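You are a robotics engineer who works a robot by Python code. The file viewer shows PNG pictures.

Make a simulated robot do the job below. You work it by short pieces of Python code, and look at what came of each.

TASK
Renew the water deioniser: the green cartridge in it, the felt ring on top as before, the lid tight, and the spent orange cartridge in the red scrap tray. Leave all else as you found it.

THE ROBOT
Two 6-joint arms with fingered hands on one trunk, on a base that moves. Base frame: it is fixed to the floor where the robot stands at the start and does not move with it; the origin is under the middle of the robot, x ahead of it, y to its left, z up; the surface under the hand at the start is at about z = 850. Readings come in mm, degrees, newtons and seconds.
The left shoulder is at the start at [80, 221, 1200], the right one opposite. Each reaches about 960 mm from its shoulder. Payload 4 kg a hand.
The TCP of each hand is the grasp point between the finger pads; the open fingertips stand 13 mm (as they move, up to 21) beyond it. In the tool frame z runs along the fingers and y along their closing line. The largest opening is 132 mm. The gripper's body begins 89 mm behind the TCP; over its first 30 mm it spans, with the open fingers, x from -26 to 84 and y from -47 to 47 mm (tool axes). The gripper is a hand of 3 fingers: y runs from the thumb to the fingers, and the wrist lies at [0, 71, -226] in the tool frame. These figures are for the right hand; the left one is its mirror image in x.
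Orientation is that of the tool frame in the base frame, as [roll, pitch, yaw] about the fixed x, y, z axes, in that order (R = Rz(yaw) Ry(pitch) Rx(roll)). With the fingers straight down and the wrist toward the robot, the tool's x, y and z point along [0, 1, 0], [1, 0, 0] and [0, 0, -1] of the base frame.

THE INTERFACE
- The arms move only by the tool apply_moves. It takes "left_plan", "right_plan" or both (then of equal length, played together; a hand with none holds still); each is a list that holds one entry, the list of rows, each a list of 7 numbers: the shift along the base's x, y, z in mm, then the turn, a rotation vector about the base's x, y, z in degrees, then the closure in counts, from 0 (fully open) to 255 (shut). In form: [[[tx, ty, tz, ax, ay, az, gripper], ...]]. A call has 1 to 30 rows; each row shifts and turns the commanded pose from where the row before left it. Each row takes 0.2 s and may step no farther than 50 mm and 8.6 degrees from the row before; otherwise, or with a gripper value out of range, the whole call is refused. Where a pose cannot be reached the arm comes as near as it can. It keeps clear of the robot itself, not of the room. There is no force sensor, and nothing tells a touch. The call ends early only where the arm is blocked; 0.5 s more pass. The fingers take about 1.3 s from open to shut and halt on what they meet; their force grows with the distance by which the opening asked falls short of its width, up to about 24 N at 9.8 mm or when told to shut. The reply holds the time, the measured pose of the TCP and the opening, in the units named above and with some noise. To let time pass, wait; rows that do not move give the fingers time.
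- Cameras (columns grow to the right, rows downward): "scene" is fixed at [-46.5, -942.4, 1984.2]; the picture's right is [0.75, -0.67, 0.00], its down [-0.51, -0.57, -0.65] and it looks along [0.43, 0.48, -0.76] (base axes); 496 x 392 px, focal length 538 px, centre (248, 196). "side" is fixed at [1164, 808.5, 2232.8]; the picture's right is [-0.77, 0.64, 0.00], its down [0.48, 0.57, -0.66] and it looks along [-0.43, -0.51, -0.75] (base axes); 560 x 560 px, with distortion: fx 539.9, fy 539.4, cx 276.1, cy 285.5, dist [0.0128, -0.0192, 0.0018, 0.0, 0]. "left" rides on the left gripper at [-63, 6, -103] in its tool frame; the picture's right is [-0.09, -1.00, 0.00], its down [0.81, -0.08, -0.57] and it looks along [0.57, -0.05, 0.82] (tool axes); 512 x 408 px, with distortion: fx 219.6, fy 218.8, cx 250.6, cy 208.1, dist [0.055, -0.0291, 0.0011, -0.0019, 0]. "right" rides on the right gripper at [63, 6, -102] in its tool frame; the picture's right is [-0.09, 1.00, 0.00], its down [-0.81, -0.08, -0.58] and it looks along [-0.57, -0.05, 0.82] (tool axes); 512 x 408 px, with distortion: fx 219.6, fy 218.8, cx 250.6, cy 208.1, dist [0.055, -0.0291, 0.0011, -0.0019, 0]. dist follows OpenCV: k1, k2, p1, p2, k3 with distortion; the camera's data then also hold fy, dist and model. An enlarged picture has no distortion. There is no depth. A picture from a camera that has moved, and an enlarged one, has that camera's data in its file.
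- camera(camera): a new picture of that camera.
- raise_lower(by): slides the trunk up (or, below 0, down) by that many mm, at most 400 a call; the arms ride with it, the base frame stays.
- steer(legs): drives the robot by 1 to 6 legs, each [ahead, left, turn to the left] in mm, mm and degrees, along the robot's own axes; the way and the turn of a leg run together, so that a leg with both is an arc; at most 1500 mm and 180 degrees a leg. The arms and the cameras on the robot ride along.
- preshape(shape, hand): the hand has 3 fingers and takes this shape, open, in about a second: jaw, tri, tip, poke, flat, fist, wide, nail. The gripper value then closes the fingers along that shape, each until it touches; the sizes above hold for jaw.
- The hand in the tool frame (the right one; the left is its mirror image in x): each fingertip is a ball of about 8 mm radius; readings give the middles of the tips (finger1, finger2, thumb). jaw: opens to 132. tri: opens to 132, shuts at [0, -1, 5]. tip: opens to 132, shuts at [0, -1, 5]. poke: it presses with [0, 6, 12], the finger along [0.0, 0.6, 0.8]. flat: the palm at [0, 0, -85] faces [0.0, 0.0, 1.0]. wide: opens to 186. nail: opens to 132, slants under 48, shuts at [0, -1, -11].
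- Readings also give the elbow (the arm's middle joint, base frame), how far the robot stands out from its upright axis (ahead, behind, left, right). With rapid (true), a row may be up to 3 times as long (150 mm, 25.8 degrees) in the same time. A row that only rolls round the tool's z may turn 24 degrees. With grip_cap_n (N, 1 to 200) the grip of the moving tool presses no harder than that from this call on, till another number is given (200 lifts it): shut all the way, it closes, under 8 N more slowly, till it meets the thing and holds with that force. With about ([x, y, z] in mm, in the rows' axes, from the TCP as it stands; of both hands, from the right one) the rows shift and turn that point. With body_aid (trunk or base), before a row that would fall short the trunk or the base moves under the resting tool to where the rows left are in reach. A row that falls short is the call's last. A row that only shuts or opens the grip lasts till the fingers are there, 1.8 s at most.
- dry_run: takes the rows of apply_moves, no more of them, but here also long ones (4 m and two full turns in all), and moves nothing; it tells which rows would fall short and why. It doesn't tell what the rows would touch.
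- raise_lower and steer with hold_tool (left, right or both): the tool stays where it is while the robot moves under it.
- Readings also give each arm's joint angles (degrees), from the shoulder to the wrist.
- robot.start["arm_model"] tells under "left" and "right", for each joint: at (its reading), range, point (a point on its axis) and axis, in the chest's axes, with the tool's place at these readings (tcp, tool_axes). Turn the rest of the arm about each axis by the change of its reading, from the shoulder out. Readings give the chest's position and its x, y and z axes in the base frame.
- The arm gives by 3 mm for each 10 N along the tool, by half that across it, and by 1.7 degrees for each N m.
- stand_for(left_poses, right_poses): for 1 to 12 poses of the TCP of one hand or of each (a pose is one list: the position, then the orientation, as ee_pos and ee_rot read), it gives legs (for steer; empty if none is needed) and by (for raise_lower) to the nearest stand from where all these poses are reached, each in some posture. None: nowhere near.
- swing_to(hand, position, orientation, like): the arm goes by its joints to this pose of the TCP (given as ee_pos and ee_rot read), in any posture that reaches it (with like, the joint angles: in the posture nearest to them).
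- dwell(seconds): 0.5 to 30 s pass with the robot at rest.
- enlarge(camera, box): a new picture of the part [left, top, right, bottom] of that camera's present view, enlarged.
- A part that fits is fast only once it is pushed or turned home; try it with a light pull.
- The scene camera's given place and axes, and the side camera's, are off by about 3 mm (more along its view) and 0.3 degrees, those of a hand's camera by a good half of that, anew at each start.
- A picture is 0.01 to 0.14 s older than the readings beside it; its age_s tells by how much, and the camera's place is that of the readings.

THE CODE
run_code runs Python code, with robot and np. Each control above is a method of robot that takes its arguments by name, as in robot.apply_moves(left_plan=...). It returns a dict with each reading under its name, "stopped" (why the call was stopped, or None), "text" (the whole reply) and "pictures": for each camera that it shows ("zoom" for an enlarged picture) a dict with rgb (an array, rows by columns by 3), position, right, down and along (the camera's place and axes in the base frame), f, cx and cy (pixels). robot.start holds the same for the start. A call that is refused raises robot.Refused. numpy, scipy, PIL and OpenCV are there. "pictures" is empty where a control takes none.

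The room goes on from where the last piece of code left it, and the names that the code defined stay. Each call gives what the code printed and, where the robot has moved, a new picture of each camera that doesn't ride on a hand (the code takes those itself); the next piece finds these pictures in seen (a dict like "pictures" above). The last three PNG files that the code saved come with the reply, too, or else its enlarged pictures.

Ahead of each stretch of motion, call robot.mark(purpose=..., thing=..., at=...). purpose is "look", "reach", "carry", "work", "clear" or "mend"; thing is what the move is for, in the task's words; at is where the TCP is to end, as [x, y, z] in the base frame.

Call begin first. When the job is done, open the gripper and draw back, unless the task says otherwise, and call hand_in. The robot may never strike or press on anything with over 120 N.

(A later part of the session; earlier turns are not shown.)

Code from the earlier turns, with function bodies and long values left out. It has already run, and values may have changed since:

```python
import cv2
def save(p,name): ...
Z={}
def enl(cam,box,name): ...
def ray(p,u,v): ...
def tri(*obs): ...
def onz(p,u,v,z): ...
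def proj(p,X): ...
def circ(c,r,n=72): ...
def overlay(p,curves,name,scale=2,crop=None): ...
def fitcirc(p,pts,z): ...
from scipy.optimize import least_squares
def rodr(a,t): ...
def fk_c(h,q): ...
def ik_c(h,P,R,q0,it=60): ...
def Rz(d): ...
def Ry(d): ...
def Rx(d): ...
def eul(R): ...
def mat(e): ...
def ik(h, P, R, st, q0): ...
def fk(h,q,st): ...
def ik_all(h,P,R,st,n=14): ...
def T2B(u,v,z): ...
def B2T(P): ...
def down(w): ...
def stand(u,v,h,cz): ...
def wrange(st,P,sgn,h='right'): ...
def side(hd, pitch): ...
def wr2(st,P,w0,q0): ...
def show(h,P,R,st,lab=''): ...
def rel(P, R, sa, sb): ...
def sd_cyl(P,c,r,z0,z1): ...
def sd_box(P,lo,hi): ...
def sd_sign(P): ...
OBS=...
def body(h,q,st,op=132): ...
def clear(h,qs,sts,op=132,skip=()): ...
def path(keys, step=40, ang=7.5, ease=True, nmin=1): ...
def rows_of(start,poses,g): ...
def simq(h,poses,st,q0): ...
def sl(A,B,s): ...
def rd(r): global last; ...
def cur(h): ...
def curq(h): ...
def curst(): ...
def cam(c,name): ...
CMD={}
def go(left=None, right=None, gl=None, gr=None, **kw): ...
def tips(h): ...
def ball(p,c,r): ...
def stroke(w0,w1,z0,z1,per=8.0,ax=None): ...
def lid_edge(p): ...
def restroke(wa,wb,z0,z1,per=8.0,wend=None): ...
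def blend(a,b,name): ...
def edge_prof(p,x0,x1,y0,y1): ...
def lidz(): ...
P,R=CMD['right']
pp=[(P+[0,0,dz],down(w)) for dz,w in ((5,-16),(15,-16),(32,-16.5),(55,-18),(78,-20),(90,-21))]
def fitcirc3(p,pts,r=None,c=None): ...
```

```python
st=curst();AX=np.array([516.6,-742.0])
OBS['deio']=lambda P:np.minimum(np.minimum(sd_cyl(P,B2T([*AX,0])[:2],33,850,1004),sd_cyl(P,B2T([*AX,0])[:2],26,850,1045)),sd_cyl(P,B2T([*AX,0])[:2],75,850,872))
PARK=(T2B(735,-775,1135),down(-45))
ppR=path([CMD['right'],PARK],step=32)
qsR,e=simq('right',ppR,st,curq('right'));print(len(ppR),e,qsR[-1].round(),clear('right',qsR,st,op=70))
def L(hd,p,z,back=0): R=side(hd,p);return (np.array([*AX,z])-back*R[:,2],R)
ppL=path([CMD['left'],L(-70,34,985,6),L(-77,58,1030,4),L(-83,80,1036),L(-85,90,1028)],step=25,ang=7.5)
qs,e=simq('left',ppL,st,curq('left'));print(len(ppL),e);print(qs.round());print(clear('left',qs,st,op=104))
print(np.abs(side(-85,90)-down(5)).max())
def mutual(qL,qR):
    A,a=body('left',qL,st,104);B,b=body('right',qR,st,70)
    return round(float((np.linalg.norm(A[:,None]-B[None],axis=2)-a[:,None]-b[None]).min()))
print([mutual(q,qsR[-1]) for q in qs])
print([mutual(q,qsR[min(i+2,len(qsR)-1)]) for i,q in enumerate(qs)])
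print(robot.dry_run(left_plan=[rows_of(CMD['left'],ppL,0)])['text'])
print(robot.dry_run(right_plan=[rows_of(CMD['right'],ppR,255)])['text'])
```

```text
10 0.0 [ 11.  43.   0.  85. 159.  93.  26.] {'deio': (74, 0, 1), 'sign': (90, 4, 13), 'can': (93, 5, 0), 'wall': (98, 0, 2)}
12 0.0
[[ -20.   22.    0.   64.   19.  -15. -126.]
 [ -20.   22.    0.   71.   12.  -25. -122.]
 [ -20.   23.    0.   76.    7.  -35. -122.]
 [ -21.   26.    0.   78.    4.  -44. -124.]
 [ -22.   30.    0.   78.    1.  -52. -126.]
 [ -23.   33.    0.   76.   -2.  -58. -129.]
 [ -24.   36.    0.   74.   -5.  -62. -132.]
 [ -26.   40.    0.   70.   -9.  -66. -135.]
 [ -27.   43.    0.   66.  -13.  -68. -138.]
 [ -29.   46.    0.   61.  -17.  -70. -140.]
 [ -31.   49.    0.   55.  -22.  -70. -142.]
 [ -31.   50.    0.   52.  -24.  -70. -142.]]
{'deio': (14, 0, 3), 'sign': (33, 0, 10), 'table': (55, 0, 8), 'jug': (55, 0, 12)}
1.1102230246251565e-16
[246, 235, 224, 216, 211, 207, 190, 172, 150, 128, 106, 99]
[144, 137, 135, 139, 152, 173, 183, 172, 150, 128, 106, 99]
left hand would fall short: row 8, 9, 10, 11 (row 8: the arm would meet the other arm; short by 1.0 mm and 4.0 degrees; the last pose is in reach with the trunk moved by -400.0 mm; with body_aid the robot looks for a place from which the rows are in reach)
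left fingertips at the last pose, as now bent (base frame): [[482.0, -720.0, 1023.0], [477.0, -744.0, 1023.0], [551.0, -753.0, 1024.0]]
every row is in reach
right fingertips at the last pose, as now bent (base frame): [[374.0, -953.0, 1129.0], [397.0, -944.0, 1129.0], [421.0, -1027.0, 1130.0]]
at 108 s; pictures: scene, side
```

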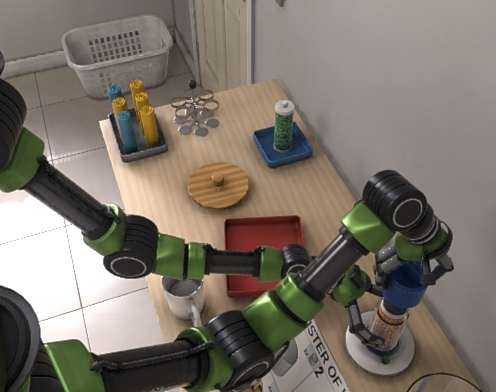

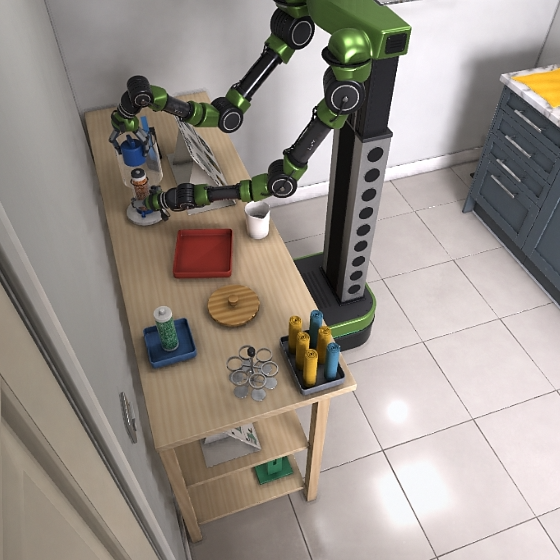

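```python
robot.mark(purpose='reach',thing='spent orange cartridge',at=[*map(float,AX),1028])
r=go(left=[CMD['left']]*5+ppL,gl=[50]*(5+len(ppL)-4)+[60,70,80,90],right=ppR,gr=255)
p=enl('left',[130,60,400,330],'g1');q=enl('side',[110,140,170,210],'g3')
c=AX
overlay(p,[circ((*c,1039.8),25),circ((*c,1032),26),circ((*c,1003.5),33),circ((*c,872),75)]+[ball(p,t,8) for t in tips('left')],'o1.png')
```

```text
t 113.3 stopped None
left [ 515.8 -744.  1028.1] [-180.     0.2 -106.5] op 85.5 q [-31, 50, 0, 53, -24, -70, -142]
right [ 404.8 -991.5 1133.8] [ 179.9   -0.2 -155.9] op 69.0 q [11, 43, 0, 86, 159, 93, 26]
base [-107.4, -378.2, -21.3] chest [-102.1, -382.1, 1428.8]
left err [-0.8 -2.   0.1] [ 0.2 -0.1 -0.3]
right err [-0.2 -3.2 -1.2] [0.  0.2 0.3]
g1 {'position': array([ 527.3, -680.4, 1130.4]), 'right': array([ 9.811e-01, -1.932e-01, -8.000e-04]), 'down': array([-0.1577, -0.8033,  0.5743]), 'along': array([-0.1116, -0.5634, -0.8187]), 'f': 337.3, 'cx': 234.0, 'cy': 224.5, 'age_s': 0.013, 'rgb': (410, 512, 3)}
g3 {'position': array([1164. ,  808.5, 2232.8]), 'right': array([-0.7652,  0.6438,  0.    ]), 'down': array([ 0.4823,  0.5732, -0.6624]), 'along': array([-0.4265, -0.5069, -0.7491]), 'f': 4312.5, 'cx': 1366.5, 'cy': 1163.8, 'age_s': 0.016, 'rgb': (560, 560, 3)}
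at 113 s; pictures: scene, side, g1.png, g3.png, o1.png
```

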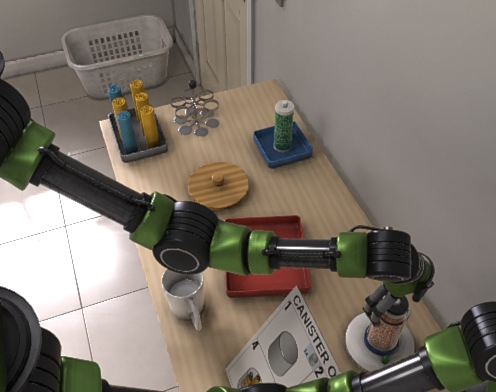

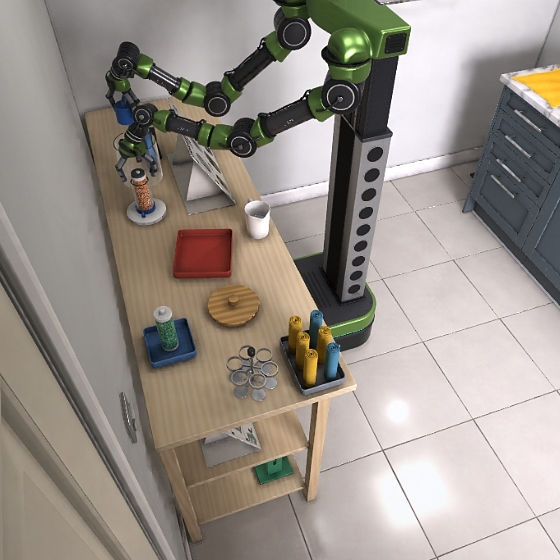

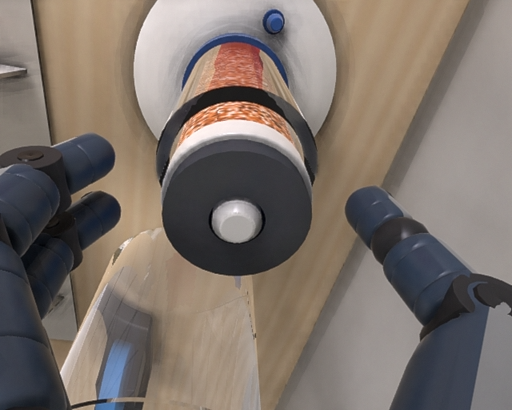

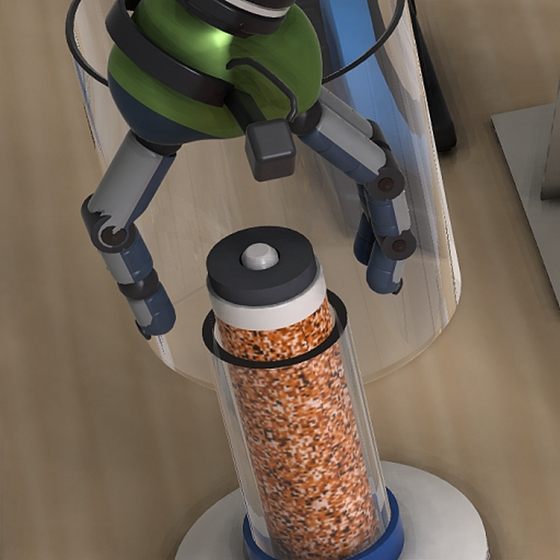

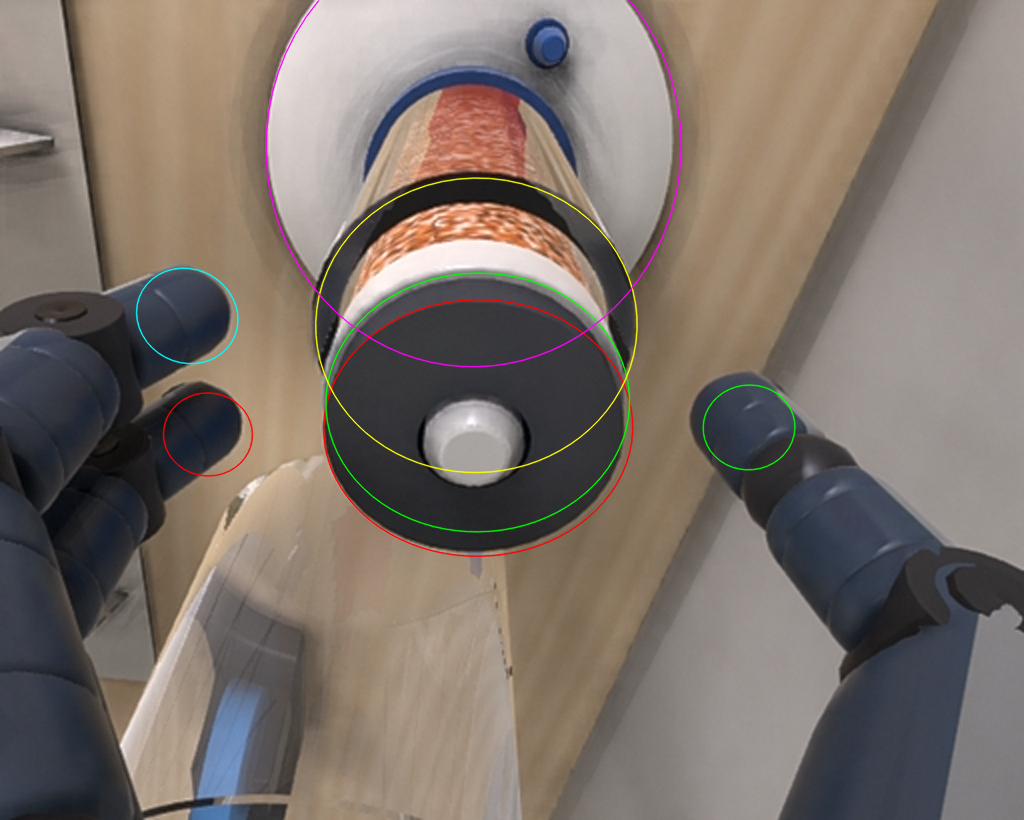

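```python
P,R=CMD['left']
robot.mark(purpose='work',thing='spent orange cartridge',at=[*map(float,AX),1046])
pp=[(P,R),(P+[0.5,1.0,3],R),(P+[0.8,1.5,9],R),(P+[0.8,1.5,18],R)]
r=go(left=pp,gl=255)
print(last['left_fingertips'])
p=enl('left',[130,60,400,330],'g1');q=enl('side',[115,150,175,230],'g3')
```

```text
t 116.1 stopped None
left [ 517.2 -741.5 1044.7] [ 179.9    0.2 -106.5] op 43.9 q [-31, 50, 0, 56, -23, -73, -144]
right [ 405.  -991.4 1133.7] [ 179.9   -0.3 -155.9] op 69.0 q [11, 43, 0, 86, 159, 93, 26]
base [-107.4, -378.2, -21.3] chest [-101.9, -382.3, 1428.8]
left err [-0.2 -1.  -1.3] [ 0.2  0.  -0.3]
[[-12.6, 28.4, 5.0], [12.2, 26.8, 5.1], [0.3, -31.6, 2.4]]
g1 {'position': array([ 529.5, -679.1, 1147.3]), 'right': array([ 0.981 , -0.194 , -0.0025]), 'down': array([-0.1574, -0.8033,  0.5745]), 'along': array([-0.1135, -0.5632, -0.8185]), 'f': 337.3, 'cx': 234.0, 'cy': 224.5, 'age_s': 0.036, 'rgb': (410, 512, 3)}
g3 {'position': array([1164. ,  808.5, 2232.8]), 'right': array([-0.7652,  0.6438,  0.    ]), 'down': array([ 0.4823,  0.5732, -0.6624]), 'along': array([-0.4265, -0.5069, -0.7491]), 'f': 3773.4, 'cx': 1195.6, 'cy': 948.3, 'age_s': 0.039, 'rgb': (560, 560, 3)}
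at 116 s; pictures: scene, side, g1.png, g3.png
```

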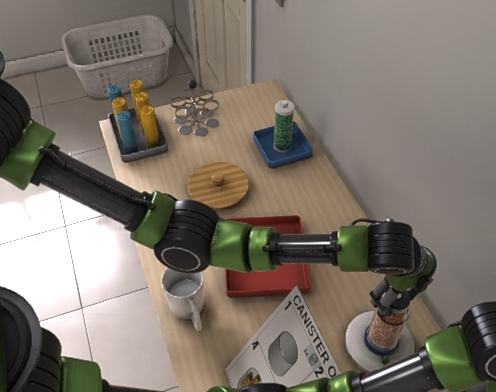

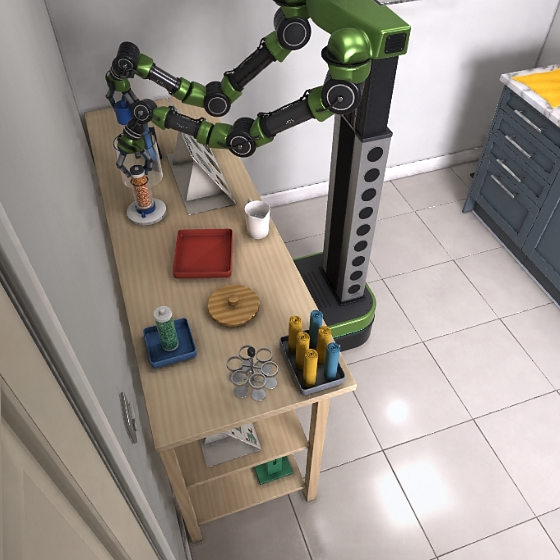

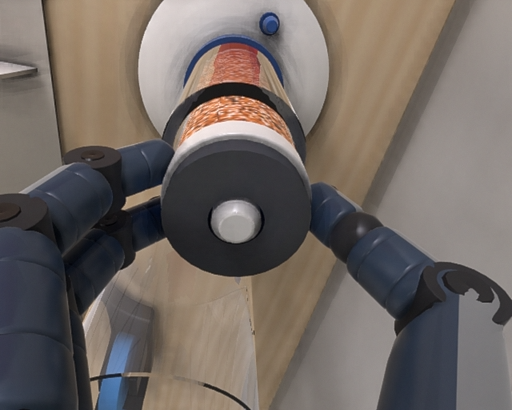

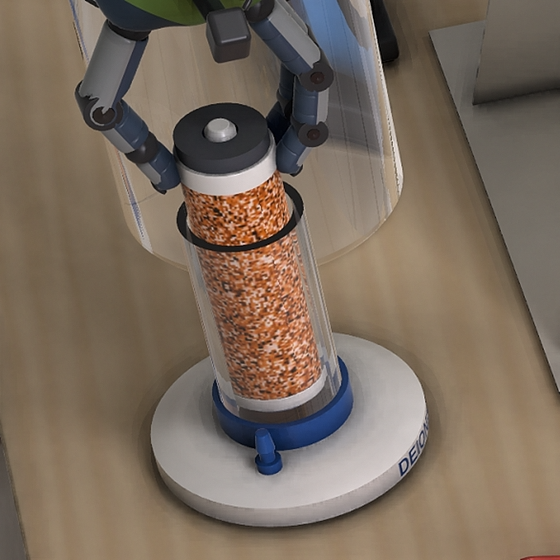

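```python
P,R=CMD['left'];OR=T2B(610,-166,0)[:2]
keys=[(P,R),(P+[0,0,70],R),(np.array([P[0],P[1],1168.]),R),(np.array([P[0]-1,P[1]+55,1190.]),down(9)),(np.array([OR[0]+2,OR[1]-90,1120.]),down(25)),(np.array([*OR,1045.]),down(30)),(np.array([*OR,1014.]),down(30))]
pp=path(keys[:3],step=24,ease=False)+path(keys[2:],step=34)
for a in pp: print(a[0].round(),end=' ')
qs,e=simq('left',pp,st,curq('left'));print(len(pp),e,qs[[5,-1]].round(),clear('left',qs,st,op=50),min(mutual(q,curq('right')) for q in qs))
print(robot.dry_run(left_plan=[rows_of(CMD['left'],pp,255)])['text'])
```

```text
[ 517. -740. 1066.] [ 517. -740. 1087.] [ 517. -740. 1107.] [ 517. -740. 1127.] [ 517. -740. 1148.] [ 517. -740. 1168.] [ 517. -725. 1177.] [ 517. -696. 1189.] [ 516. -664. 1189.] [ 515. -632. 1184.] [ 514. -601. 1176.] [ 513. -570. 1167.] [ 513. -540. 1155.] [ 512. -511. 1142.] [ 511. -482. 1128.] [ 510. -453. 1114.] [ 510. -425. 1099.] [ 509. -399. 1081.] [ 509. -378. 1057.] [ 509. -375. 1025.] [ 509. -375. 1014.] 21 0.0 [[ -31.   57.    0.   62.  -22.  -86. -149.]
 [  -4.   14.    0.  111.  -21.  -90. -153.]] {'deio': (9, 0, 0), 'jug': (62, 17, 14), 'sign': (97, 0, 12), 'wall': (101, 5, 7)} 78
every row is in reach
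left fingertips at the last pose, as now bent (base frame): [[478.0, -368.0, 1008.0], [484.0, -392.0, 1008.0], [540.0, -371.0, 1010.0]]
at 116 s; pictures: scene, side
```

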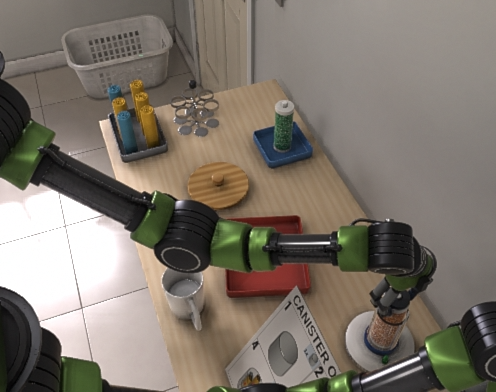

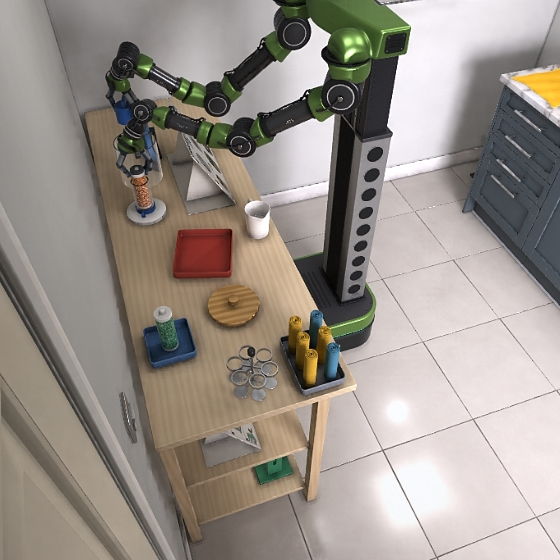

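```python
keys=[(P,R),(np.array([P[0],P[1],1180.]),R),(np.array([P[0]-1,P[1]+55,1198.]),down(9)),(np.array([OR[0]+2,OR[1]-90,1120.]),down(25)),(np.array([*OR,1045.]),down(30)),(np.array([*OR,1014.]),down(30))]
pp=path(keys[:2],step=24,ease=False)+path(keys[1:],step=34)
robot.mark(purpose='carry',thing='spent orange cartridge',at=[*map(float,OR),1006])
r=go(left=pp,gl=255)
print(last['left_fingertips'])
p=enl('left',[130,30,400,330],'g1');q=enl('side',[165,200,245,285],'g3');s_=enl('scene',[215,170,320,300],'g2')
```

```text
t 121.0 stopped None
left [ 508.1 -376.  1013.6] [ 1.799e+02  1.000e-01 -8.120e+01] op 43.5 q [-4, 14, 0, 111, -21, -90, -153]
right [ 406.1 -990.  1133.8] [ 179.9   -0.3 -155.9] op 69.0 q [11, 43, 0, 85, 159, 93, 26]
base [-107.4, -378.2, -21.3] chest [-102.3, -380.6, 1428.4]
left err [-0.6 -0.6 -0.4] [0.1 0.1 0. ]
[[-12.6, 28.4, 5.0], [12.2, 26.8, 5.1], [0.3, -31.6, 2.4]]
g1 {'position': array([ 493.9, -313.6, 1115.5]), 'right': array([ 0.97  ,  0.2431, -0.0015]), 'down': array([ 0.1998, -0.7937,  0.5746]), 'along': array([ 0.1384, -0.5576, -0.8185]), 'f': 304.2, 'cx': 236.1, 'cy': 242.6, 'age_s': 0.019, 'rgb': (410, 512, 3)}
g3 {'position': array([1164. ,  808.5, 2232.8]), 'right': array([-0.7652,  0.6438,  0.    ]), 'down': array([ 0.4823,  0.5732, -0.6624]), 'along': array([-0.4265, -0.5069, -0.7491]), 'f': 3551.5, 'cx': 747.5, 'cy': 563.2, 'age_s': 0.022, 'rgb': (560, 560, 3)}
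g2 {'position': array([ -46.5, -942.4, 1984.2]), 'right': array([ 0.7463, -0.6656,  0.    ]), 'down': array([-0.508 , -0.5696, -0.6462]), 'along': array([ 0.4301,  0.4822, -0.7632]), 'f': 1623.8, 'cx': 189.2, 'cy': 78.4, 'age_s': 0.024, 'rgb': (392, 496, 3)}
at 121 s; pictures: scene, side, g1.png, g3.png, g2.png
```

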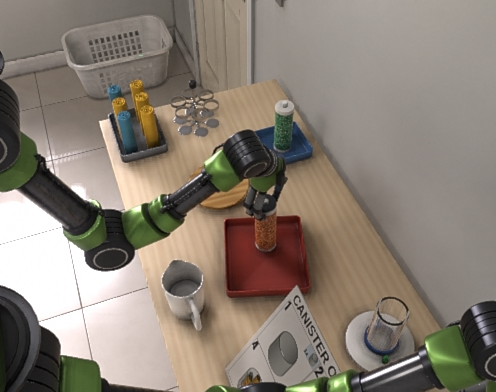

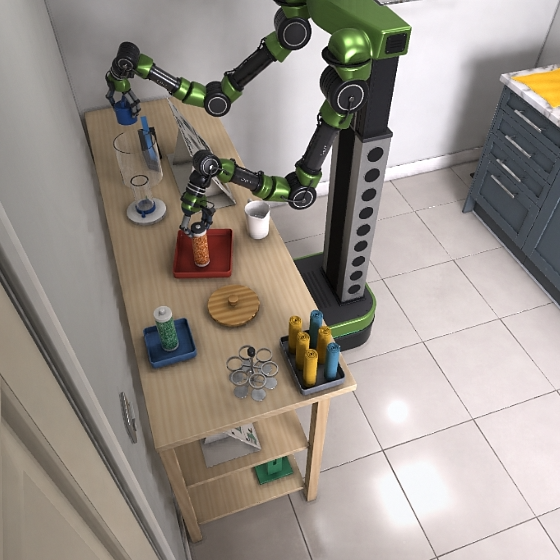

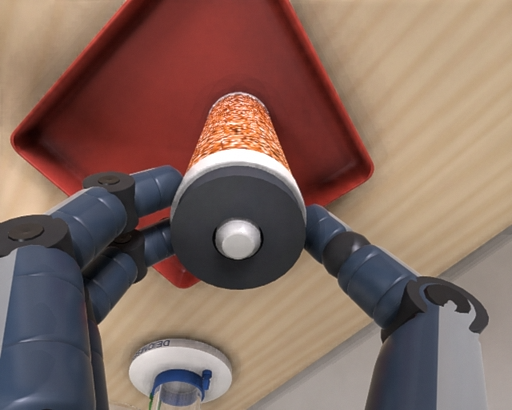

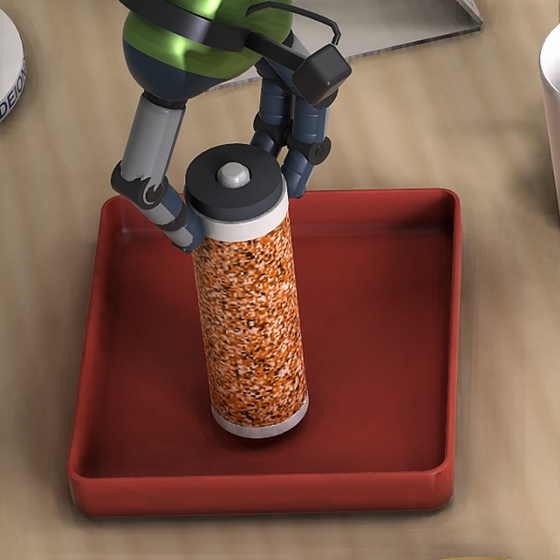

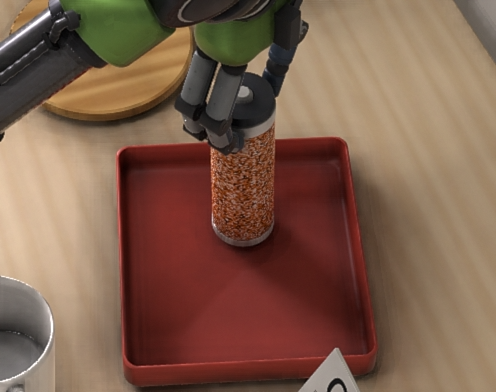

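```python
P,R=cur('left');print(P)
zb=P[2]-153;zt=P[2]+11.8
print('side ring',fitcirc(q,[(186,180),(200,152),(235,143),(270,153),(283,178),(268,201),(234,209),(200,200)],zt)[:2],'bottom',fitcirc(q,[(212,412),(228,432),(260,438),(292,428),(309,403)],zb)[:2])
print('scene bottom',fitcirc(s_,[(212,226),(222,241),(243,247),(264,241),(274,225)],zb)[:2])
c=P[:2]+[0.8,0.5]
overlay(p,[circ((*c,zt),25),circ((*c,zt-7.8),26),circ((*c,zb),26)]+[ball(p,t,8) for t in tips('left')],'o1.png')
q2=enl('side',[115,160,175,230],'tube_side');s2=enl('scene',[345,285,425,380],'tube_scene')
```

```text
[ 508.1 -376.  1013.6]
side ring (array([ 506.5, -373.2]), np.float64(24.7)) bottom (array([ 509.1, -376.5]), np.float64(26.2))
scene bottom (array([ 515.3, -380.4]), np.float64(26.5))
tube_side {'position': array([1164. ,  808.5, 2232.8]), 'right': array([-0.7652,  0.6438,  0.    ]), 'down': array([ 0.4823,  0.5732, -0.6624]), 'along': array([-0.4265, -0.5069, -0.7491]), 'f': 4312.5, 'cx': 1326.5, 'cy': 1003.8, 'age_s': 0.022, 'rgb': (560, 560, 3)}
tube_scene {'position': array([ -46.5, -942.4, 1984.2]), 'right': array([ 0.7463, -0.6656,  0.    ]), 'down': array([-0.508 , -0.5696, -0.6462]), 'along': array([ 0.4301,  0.4822, -0.7632]), 'f': 2222.0, 'cx': -317.3, 'cy': -367.2, 'age_s': 0.024, 'rgb': (392, 496, 3)}
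at 121 s; pictures: o1.png, tube_side.png, tube_scene.png
```

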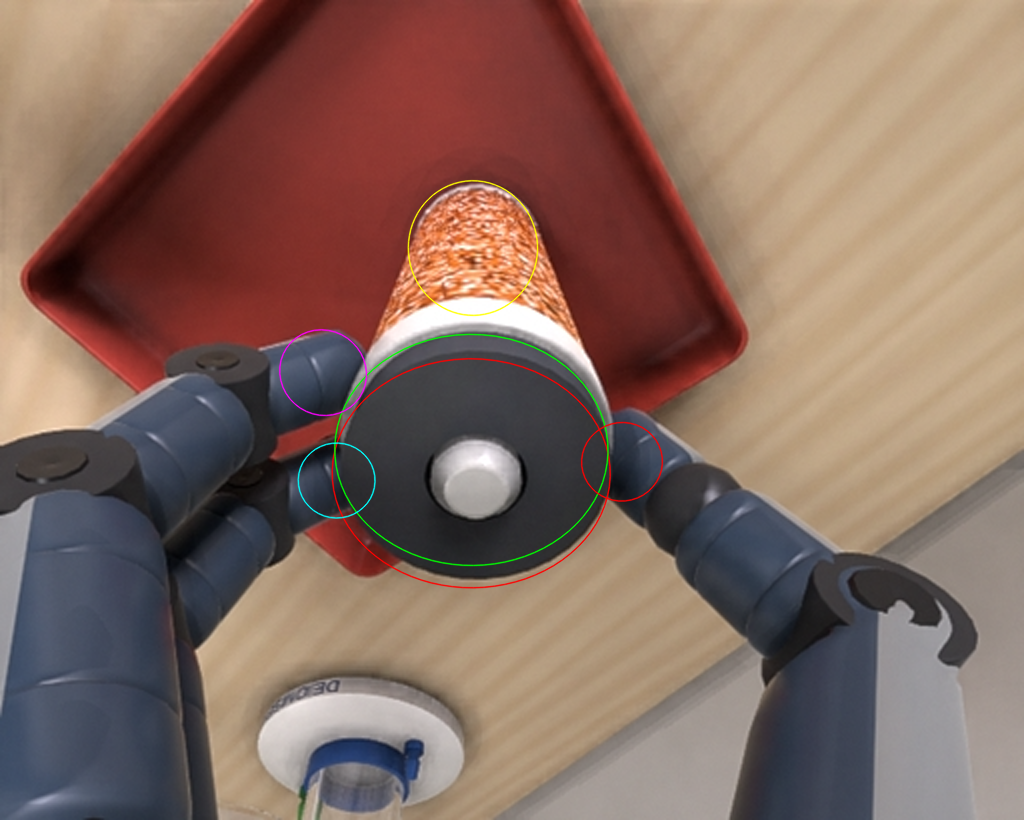

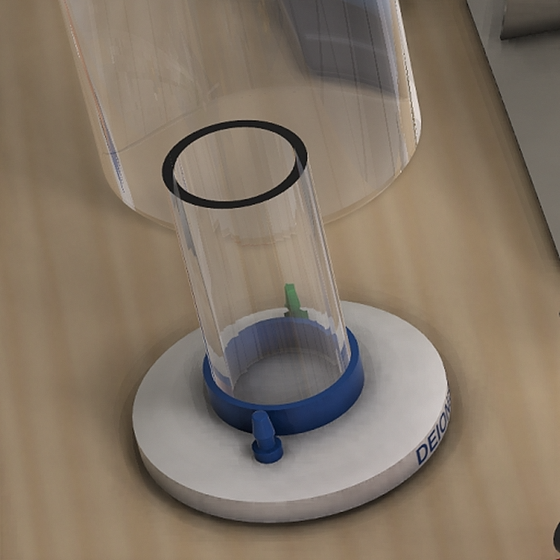

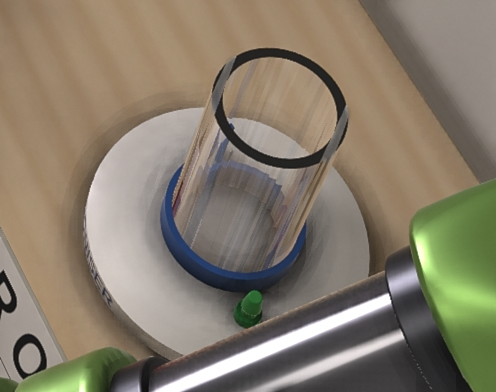

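```python
P,R=CMD['left']
r=go(left=[(P+[0,0,-5],R),(P+[0,0,-8],R),(P+[0,0,-9.5],R)],gl=255)
ORM=cur('left');print(last['left_fingertips'])
p=enl('left',[130,30,400,330],'g1');q=enl('side',[165,200,245,285],'g3')
print('side ring',fitcirc(q,[(186,180),(200,152),(235,143),(270,153),(283,178),(268,201),(234,209),(200,200)],zt)[:2])
```

```text
t 121.8 stopped None
left [ 508.5 -376.2 1007.4] [180.    0.  -81.4] op 43.6 q [-4, 14, 0, 111, -21, -89, -152]
right [ 404.2 -990.9 1133. ] [ 179.9   -0.2 -155.9] op 69.0 q [11, 43, 0, 85, 159, 93, 26]
base [-107.4, -378.2, -21.3] chest [-103.1, -381.1, 1429.0]
left err [-0.2 -0.8  2.9] [-0.   0.  -0.2]
[[-12.6, 28.4, 5.0], [12.2, 26.8, 5.1], [0.3, -31.6, 2.4]]
g1 {'position': array([ 494.8, -314.7, 1109.9]), 'right': array([9.70e-01, 2.43e-01, 5.00e-04]), 'down': array([ 0.1981, -0.792 ,  0.5774]), 'along': array([ 0.1407, -0.5601, -0.8164]), 'f': 304.2, 'cx': 236.1, 'cy': 242.6, 'age_s': 0.033, 'rgb': (410, 512, 3)}
g3 {'position': array([1164. ,  808.5, 2232.8]), 'right': array([-0.7652,  0.6438,  0.    ]), 'down': array([ 0.4823,  0.5732, -0.6624]), 'along': array([-0.4265, -0.5069, -0.7491]), 'f': 3551.5, 'cx': 747.5, 'cy': 563.2, 'age_s': 0.035, 'rgb': (560, 560, 3)}
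side ring (array([ 506.5, -373.2]), np.float64(24.7))
at 122 s; pictures: scene, side, g1.png, g3.png
```

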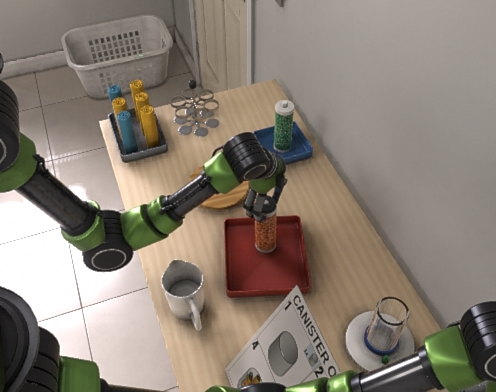

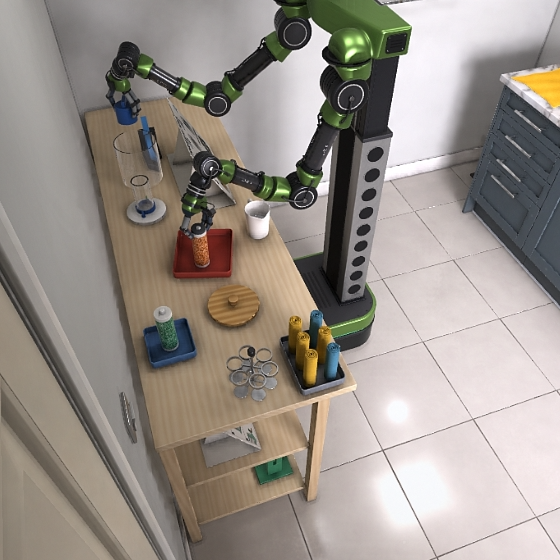

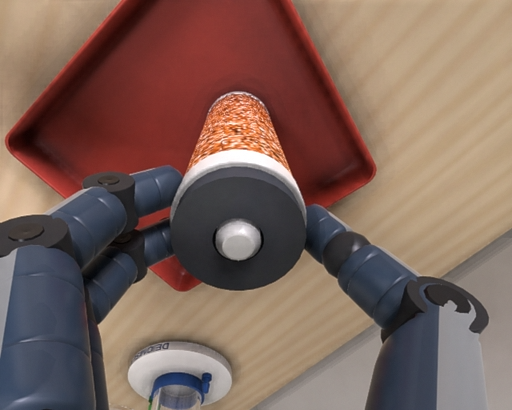

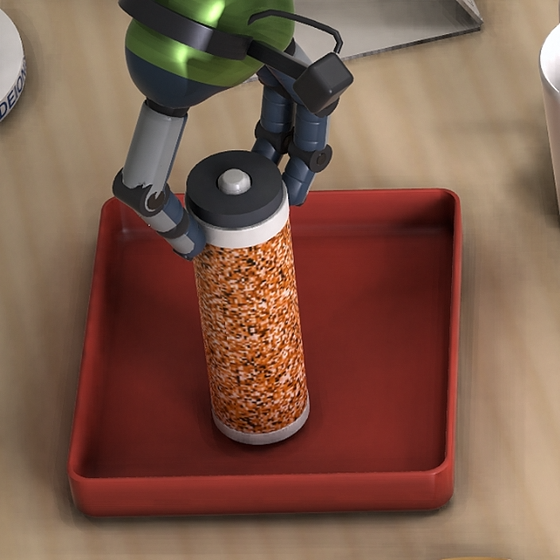

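```python
P,R=CMD['left'];GR=np.array([789.5,-151.5])
robot.mark(purpose='clear',thing='spent orange cartridge',at=[float(P[0]),float(P[1]),1058])
up=(P+[0,0,52],R)
keys=[up,(P+[45,35,78],down(33)),(np.array([GR[0]-45,GR[1]-35,1078.]),down(44)),(np.array([*GR,1056.]),down(46))]
pp=[(P,R),(P+[0,0,10],R),(P+[0,0,30],R),up]
pp2=path(keys,step=42)
qs,e=simq('left',pp+pp2,st,curq('left'));print(len(pp2),e,qs[-1].round(),clear('left',qs,st,op=90))
print(robot.dry_run(left_plan=[rows_of(CMD['left'],pp+pp2+[(np.array([*GR,1030.]),down(46)),(np.array([*GR,1004.]),down(46))],85)])['text'])
r=go(left=pp,gl=85)
robot.mark(purpose='reach',thing='green cartridge',at=[*map(float,GR),1006])
r=go(left=pp2,gl=85)
p=enl('left',[130,30,400,330],'g1');q=enl('side',[165,200,245,285],'or_side')
c=GR
overlay(p,[circ((*c,1011),26),circ((*c,999),26),circ((*c,854),26),circ((*c,1024),5)]+[ball(p,t,8) for t in tips('left')],'o1.png')
```

```text
10 0.0 [  23.   56.    0.   46.  -16.  -65. -155.] {'green': (27, 12, 2), 'wall': (62, 13, 2), 'jug': (63, 3, 14), 'red': (110, 0, 0)}
every row is in reach
left fingertips at the last pose, as now bent (base frame): [[758.0, -153.0, 998.0], [770.0, -174.0, 998.0], [818.0, -139.0, 1000.0]]
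t 124.3 stopped None
left [ 507.  -374.2 1055.4] [179.9   0.  -81.2] op 87.9 q [-4, 17, 0, 115, -21, -97, -155]
right [ 405.4 -989.6 1134. ] [ 179.9   -0.3 -155.9] op 69.0 q [11, 43, 0, 85, 159, 93, 26]
base [-107.4, -378.2, -21.3] chest [-103.0, -380.3, 1429.1]
left err [-1.7  1.2 -1.1] [-0.   0.1 -0. ]
t 127.6 stopped None
left [ 790.4 -153.2 1055.1] [-179.9    0.   -65. ] op 87.9 q [23, 56, 0, 47, -16, -65, -155]
right [ 405.9 -989.4 1134.5] [ 179.9   -0.3 -155.9] op 69.0 q [11, 43, 0, 86, 159, 93, 26]
base [-107.4, -378.2, -21.3] chest [-101.4, -379.2, 1429.0]
left err [ 0.9 -1.7 -0.9] [ 0.  -0.1  0.2]
g1 {'position': array([ 758.2,  -98. , 1157.9]), 'right': array([0.8644, 0.5028, 0.0013]), 'down': array([ 0.4106, -0.7072,  0.5755]), 'along': array([ 0.2902, -0.497 , -0.8178]), 'f': 304.2, 'cx': 236.1, 'cy': 242.6, 'age_s': 0.045, 'rgb': (410, 512, 3)}
or_side {'position': array([1164. ,  808.5, 2232.8]), 'right': array([-0.7652,  0.6438,  0.    ]), 'down': array([ 0.4823,  0.5732, -0.6624]), 'along': array([-0.4265, -0.5069, -0.7491]), 'f': 3551.5, 'cx': 747.5, 'cy': 563.2, 'age_s': 0.015, 'rgb': (560, 560, 3)}
at 128 s; pictures: scene, side, g1.png, or_side.png, o1.png
```

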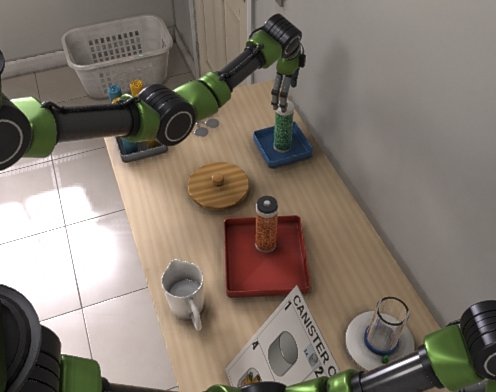

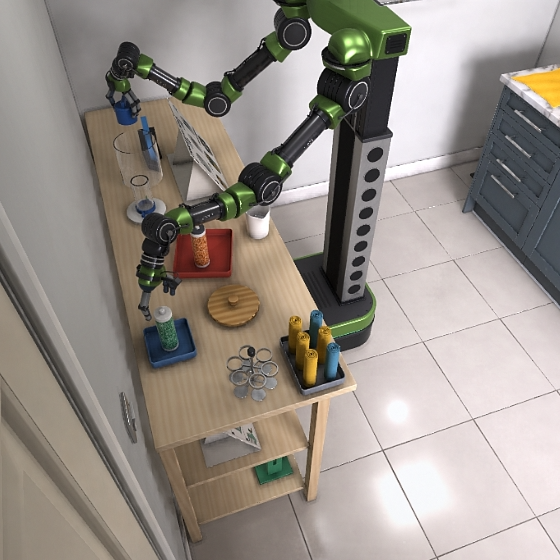

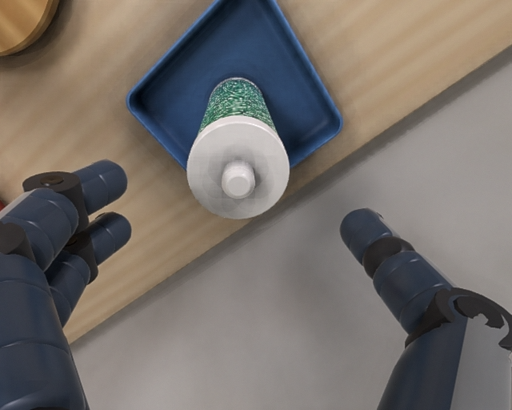

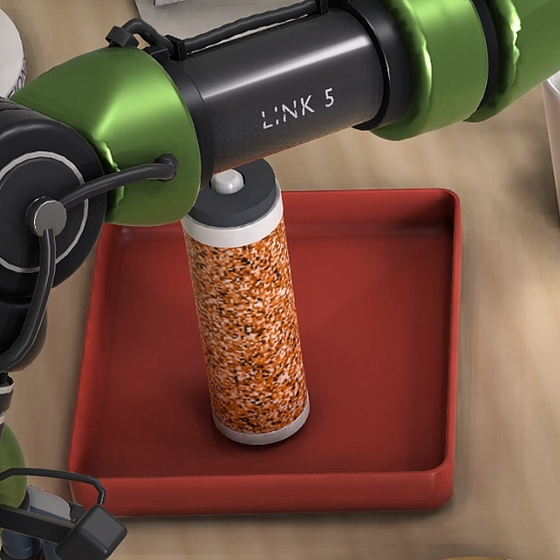

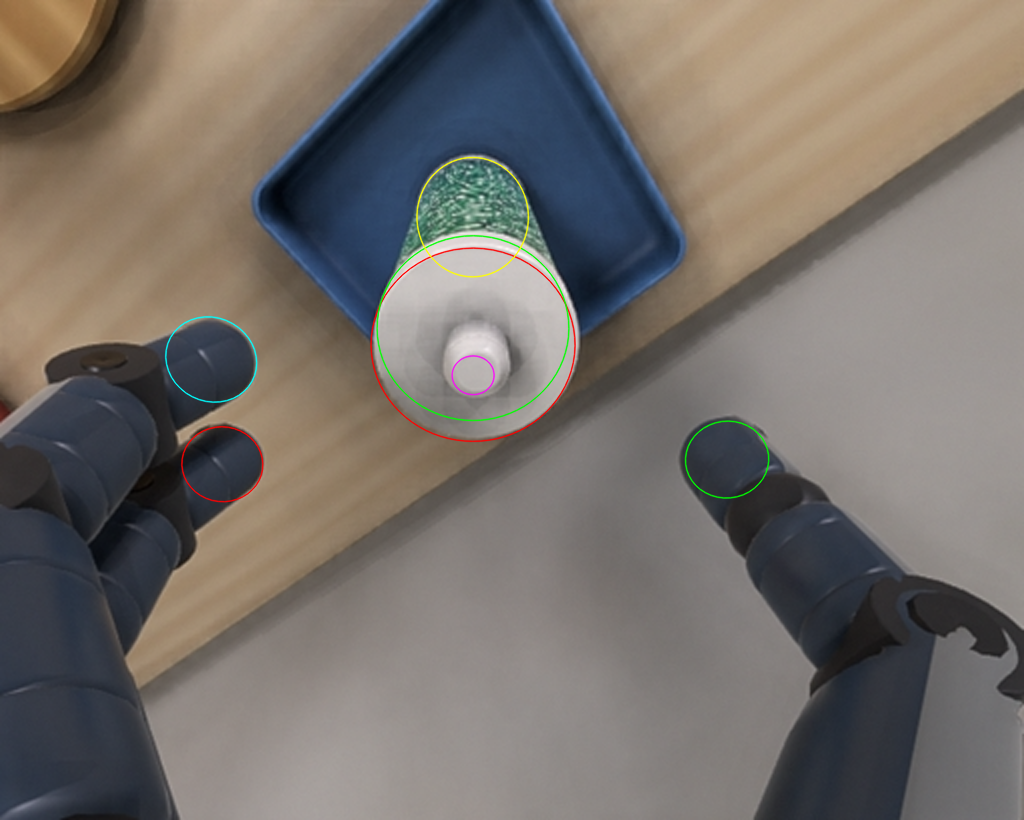

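```python
R=down(46);G2=np.array([789.5,-149.8])
robot.mark(purpose='reach',thing='green cartridge',at=[*map(float,G2),1007])
pp=[(np.array([*G2,z]),R) for z in (1042.,1024.,1011.,1007.)]
r=go(left=pp+[pp[-1]],gl=[85,90,100,105,255])
print(last['left_fingertips'])
GM=cur('left')
p=enl('left',[130,30,400,330],'g1')
print('tube rim side',[ (z,fitcirc(Z['tube_side'],[(162,172),(180,137),(243,120),(290,131),(308,157),(285,192),(226,209),(180,198)],z)[:2]) for z in (1003.5,)],
 fitcirc(Z['tube_side'],[(173,170),(190,141),(243,126),(283,136),(297,158),(278,187),(227,202),(187,193)],1003.5)[:2])
print('tube rim scene',fitcirc(Z['tube_scene'],[(212,90),(230,57),(268,47),(320,68),(348,118),(332,156),(290,169),(235,143)],1003.5)[:2])
```

```text
t 131.4 stopped None
left [ 789.2 -150.9 1005.2] [179.8   0.  -65.1] op 44.3 q [23, 55, 0, 40, -17, -58, -153]
right [ 406.3 -989.2 1134.3] [ 179.9   -0.3 -155.9] op 69.0 q [11, 43, 0, 86, 159, 93, 26]
base [-107.4, -378.2, -21.3] chest [-99.6, -379.8, 1429.3]
left err [-0.3 -1.1 -1.8] [-0.1  0.2  0.1]
[[-11.5, 31.6, 4.8], [11.8, 29.1, 5.0], [0.0, -29.9, 3.0]]
g1 {'position': array([ 758.8,  -95.3, 1107.9]), 'right': array([ 0.8643,  0.5029, -0.0012]), 'down': array([ 0.4117, -0.7064,  0.5757]), 'along': array([ 0.2887, -0.4981, -0.8177]), 'f': 304.2, 'cx': 236.1, 'cy': 242.6, 'age_s': 0.032, 'rgb': (410, 512, 3)}
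tube rim side [(1003.5, (array([ 516.3, -741.2]), np.float64(33.3)))] (array([ 516.2, -741.1]), np.float64(28.3))
tube rim scene (array([ 521.9, -744.3]), np.float64(32.9))
at 131 s; pictures: scene, side, g1.png
```

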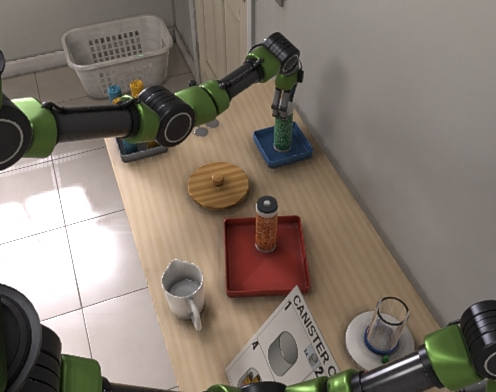

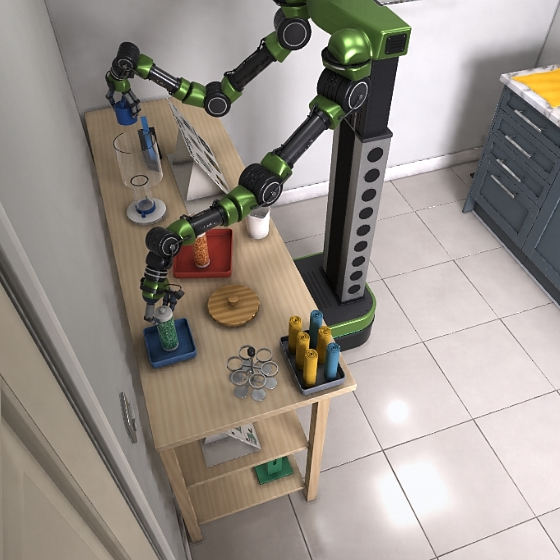

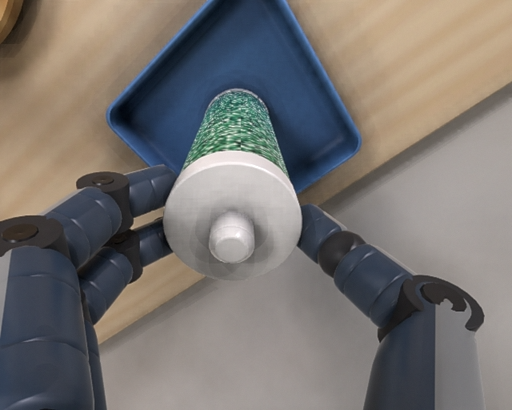

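```python
P,R=CMD['left'];WD=8
T0=np.array([AX[0]+0.8,AX[1]+0.8])
keys=[(P,R),(P+[0,0,48],R),(P+[-45,-85,120],down(41)),(np.array([T0[0]+50,T0[1]+120,1200.]),down(16)),(np.array([*T0,1186.]),down(WD)),(np.array([*T0,1168.]),down(WD))]
pp=path(keys[:2],step=20,ease=False)+path(keys[1:5],step=42)+[keys[5]]
for a in pp: print(a[0].round(),end=' ')
qs,e=simq('left',pp,st,curq('left'));print(len(pp),e,qs[[5,-1]].round(),clear('left',qs,st,op=50,skip=('green',)),min(mutual(q,curq('right')) for q in qs))
d=robot.dry_run(left_plan=[rows_of(CMD['left'],pp,255)])['text'];print(d)
if d.startswith('every row'):
    robot.mark(purpose='carry',thing='green cartridge',at=[*map(float,AX),1027])
    r=go(left=pp,gl=255)
    p=enl('left',[190,70,320,200],'g1');q=enl('side',[115,150,165,200],'g3');s_=enl('scene',[365,275,425,335],'g2')
```

```text
[ 790. -150. 1023.] [ 790. -150. 1039.] [ 790. -150. 1055.] [ 782. -164. 1070.] [ 767. -191. 1097.] [ 752. -220. 1120.] [ 735. -254. 1134.] [ 718. -289. 1146.] [ 701. -324. 1156.] [ 684. -360. 1166.] [ 667. -396. 1174.] [ 651. -432. 1182.] [ 634. -469. 1188.] [ 618. -506. 1193.] [ 602. -543. 1197.] [ 586. -580. 1199.] [ 569. -617. 1200.] [ 553. -654. 1199.] [ 538. -691. 1194.] [ 523. -728. 1188.] [ 517. -741. 1186.] [ 517. -741. 1168.] 22 0.0 [[  17.   51.    0.   67.  -16.  -81. -158.]
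 [ -32.   58.    0.   61.  -24.  -86. -146.]] {'wall': (65, 0, 7), 'deio': (108, 21, 0), 'sign': (150, 21, 1), 'table': (158, 0, 0)} 76
every row is in reach
left fingertips at the last pose, as now bent (base frame): [[489.0, -723.0, 1162.0], [486.0, -747.0, 1162.0], [546.0, -749.0, 1164.0]]
t 137.2 stopped None
left [ 516.3 -741.6 1168.1] [-180.    -0.2 -102.9] op 44.3 q [-32, 58, 0, 62, -24, -87, -146]
right [ 405.6 -990.5 1132.7] [ 179.9   -0.3 -155.9] op 69.0 q [11, 43, 0, 86, 159, 93, 26]
base [-107.4, -378.2, -21.3] chest [-102.0, -382.9, 1428.8]
left err [-1.1 -0.4  0.1] [-0.2  0.   0.3]
g1 {'position': array([ 526.8, -677.7, 1269. ]), 'right': array([ 9.911e-01, -1.336e-01, -1.000e-04]), 'down': array([-0.1091, -0.8092,  0.5773]), 'along': array([-0.0771, -0.5722, -0.8165]), 'f': 700.2, 'cx': 241.8, 'cy': 435.3, 'age_s': 0.041, 'rgb': (410, 512, 3)}
g3 {'position': array([1164. ,  808.5, 2232.8]), 'right': array([-0.7652,  0.6438,  0.    ]), 'down': array([ 0.4823,  0.5732, -0.6624]), 'along': array([-0.4265, -0.5069, -0.7491]), 'f': 6037.4, 'cx': 1801.0, 'cy': 1517.4, 'age_s': 0.044, 'rgb': (560, 560, 3)}
g2 {'position': array([ -46.5, -942.4, 1984.2]), 'right': array([ 0.7463, -0.6656,  0.    ]), 'down': array([-0.508 , -0.5696, -0.6462]), 'along': array([ 0.4301,  0.4822, -0.7632]), 'f': 3518.2, 'cx': -712.4, 'cy': -516.1, 'age_s': 0.046, 'rgb': (392, 496, 3)}
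at 137 s; pictures: scene, side, g1.png, g3.png, g2.png
```

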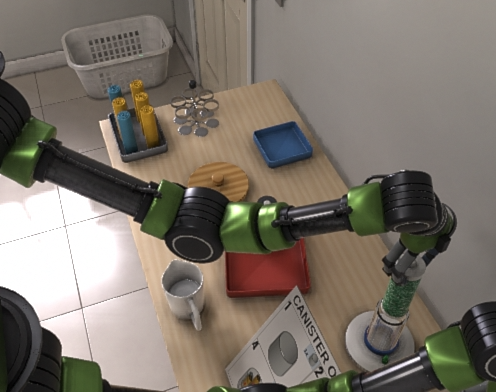

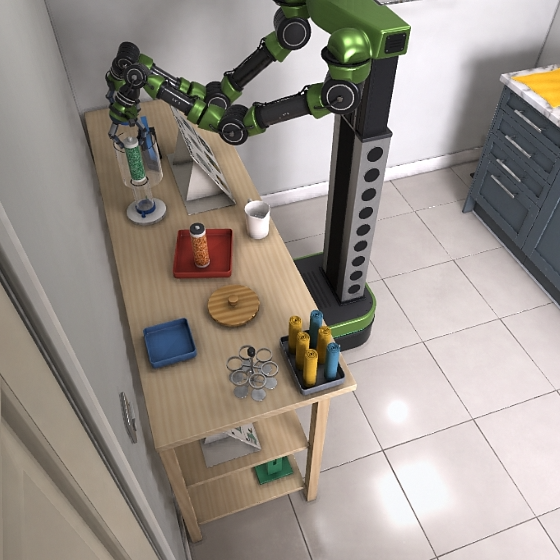

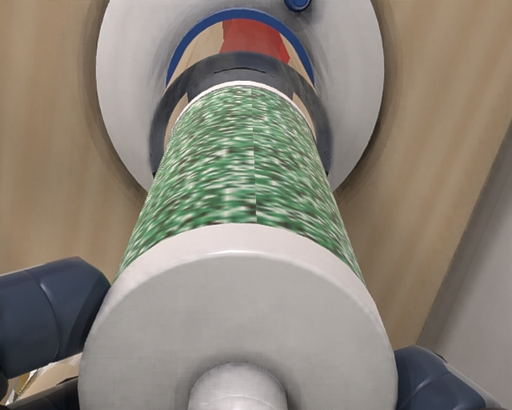

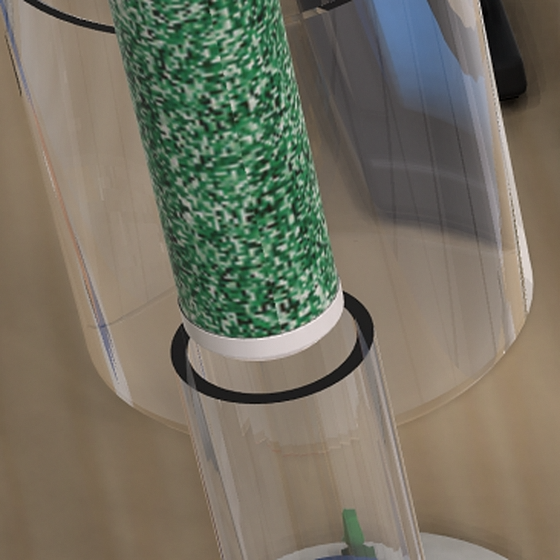

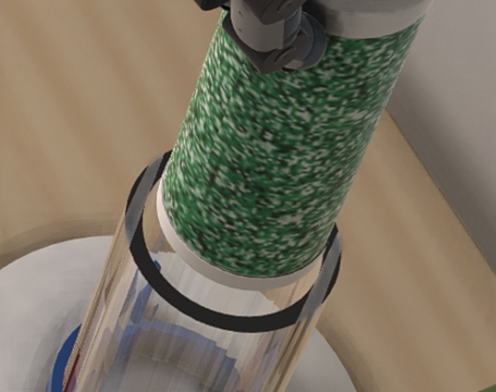

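```python
def fitfix(p,pts,z,r):
    P=np.array([onz(p,u,v,z)[:2] for u,v in pts]);c0=P.mean(0)-(np.array(p['position'][:2])-P.mean(0))/np.linalg.norm(np.array(p['position'][:2])-P.mean(0))*r*0.5
    s=least_squares(lambda c:np.linalg.norm(P-c,axis=1)-r,c0);return s.x.round(1),round(float(np.abs(s.fun).max()),1)
def snap(p,c,z,r,half=75,k=5,sign=0,center=None):
    # edge points near the projected circle, on the side facing the camera
    im=cv2.GaussianBlur(np.asarray(p['rgb']).astype(np.float32),(0,0),0.8)
    d=np.array(p['position'][:2])-c;a0=np.arctan2(d[1],d[0]) if center is None else np.radians(center);out=[]
    for a in a0+np.radians(np.linspace(-half,half,25)):
        e=np.array([np.cos(a),np.sin(a)]);t=np.array([-e[1],e[0]])
        q0=proj(p,[*(c+r*e),z])[0];tq=proj(p,[*(c+r*e+0.5*t),z])[0]-q0;n=np.array([tq[1],-tq[0]]);n/=np.linalg.norm(n)
        if n@(proj(p,[*(c+(r+1)*e),z])[0]-q0)<0:n=-n
        s=np.arange(-k,k+.01,0.25);Q=(q0+s[:,None]*n).astype(np.float32)
        v=cv2.remap(im,Q[:,0][None],Q[:,1][None],cv2.INTER_LINEAR)[0];g=np.gradient(v,axis=0)
        m=np.linalg.norm(g,axis=1) if sign==0 else sign*g.sum(1)
        m=np.convolve(m,np.ones(3),'same');out.append(Q[m.argmax()])
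    return np.array(out)
def robust(p,pts,z,r,c0):
    P=[]
    for u,v in pts:
        o,d=ray(p,u,v);P.append((o+d*(z-o[2])/d[2])[:2])
    P=np.array(P);s=least_squares(lambda c:np.linalg.norm(P-c,axis=1)-r,c0,loss='soft_l1',f_scale=0.3);return s.x,float(np.median(np.abs(s.fun)))
def fitc(p,c,z,r,**kw):
    for i in range(2): c,e=robust(p,snap(p,np.array(c,float),z,r,**kw),z,r,c)
    return c.round(2),round(e,2)
zb=cur('left')[0][2]-151.5
a0=fitfix(q,[(183,337),(205,355),(245,361),(300,350),(335,325),(344,303)],zb,26)[0]
b0=fitfix(s_,[(157,205),(170,243),(205,277),(255,291),(300,281)],zb,26)[0]
rs=fitc(q,[516.3,-741.2],1003.5,33,sign=1);rc=fitc(s_,[521.9,-744.3],1003.5,33,sign=1,half=55)
print('rim',rs,rc)
for dz in (-2,0,2):
    a=fitc(q,fitfix(q,[(183,337),(205,355),(245,361),(300,350),(335,325),(344,303)],zb+dz,26)[0],zb+dz,26,sign=-1)
    b=fitc(s_,fitfix(s_,[(157,205),(170,243),(205,277),(255,291),(300,281)],zb+dz,26)[0],zb+dz,26,sign=-1,half=60)
    print(dz,a,b,'offs',(a[0]-rs[0]).round(1),(b[0]-rc[0]).round(1))
overlay(q,[circ((*rs[0],1003.5),33),circ((*a[0],zb+2),26)],'o1.png');overlay(s_,[circ((*rc[0],1003.5),33),circ((*b[0],zb+2),26)],'o2.png')
```

```text
rim (array([ 516.23, -741.42]), 0.09) (array([ 521.82, -744.28]), 0.05)
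-2 (array([ 516.51, -743.07]), 0.36) (array([ 522.26, -745.05]), 0.35) offs [ 0.3 -1.7] [ 0.4 -0.8]
0 (array([ 517.59, -740.55]), 0.37) (array([ 520.94, -746.24]), 0.5) offs [1.4 0.9] [-0.9 -2. ]
2 (array([ 518.64, -738.09]), 0.4) (array([ 520.14, -745.8 ]), 0.28) offs [2.4 3.3] [-1.7 -1.5]
at 137 s; pictures: o1.png, o2.png
```

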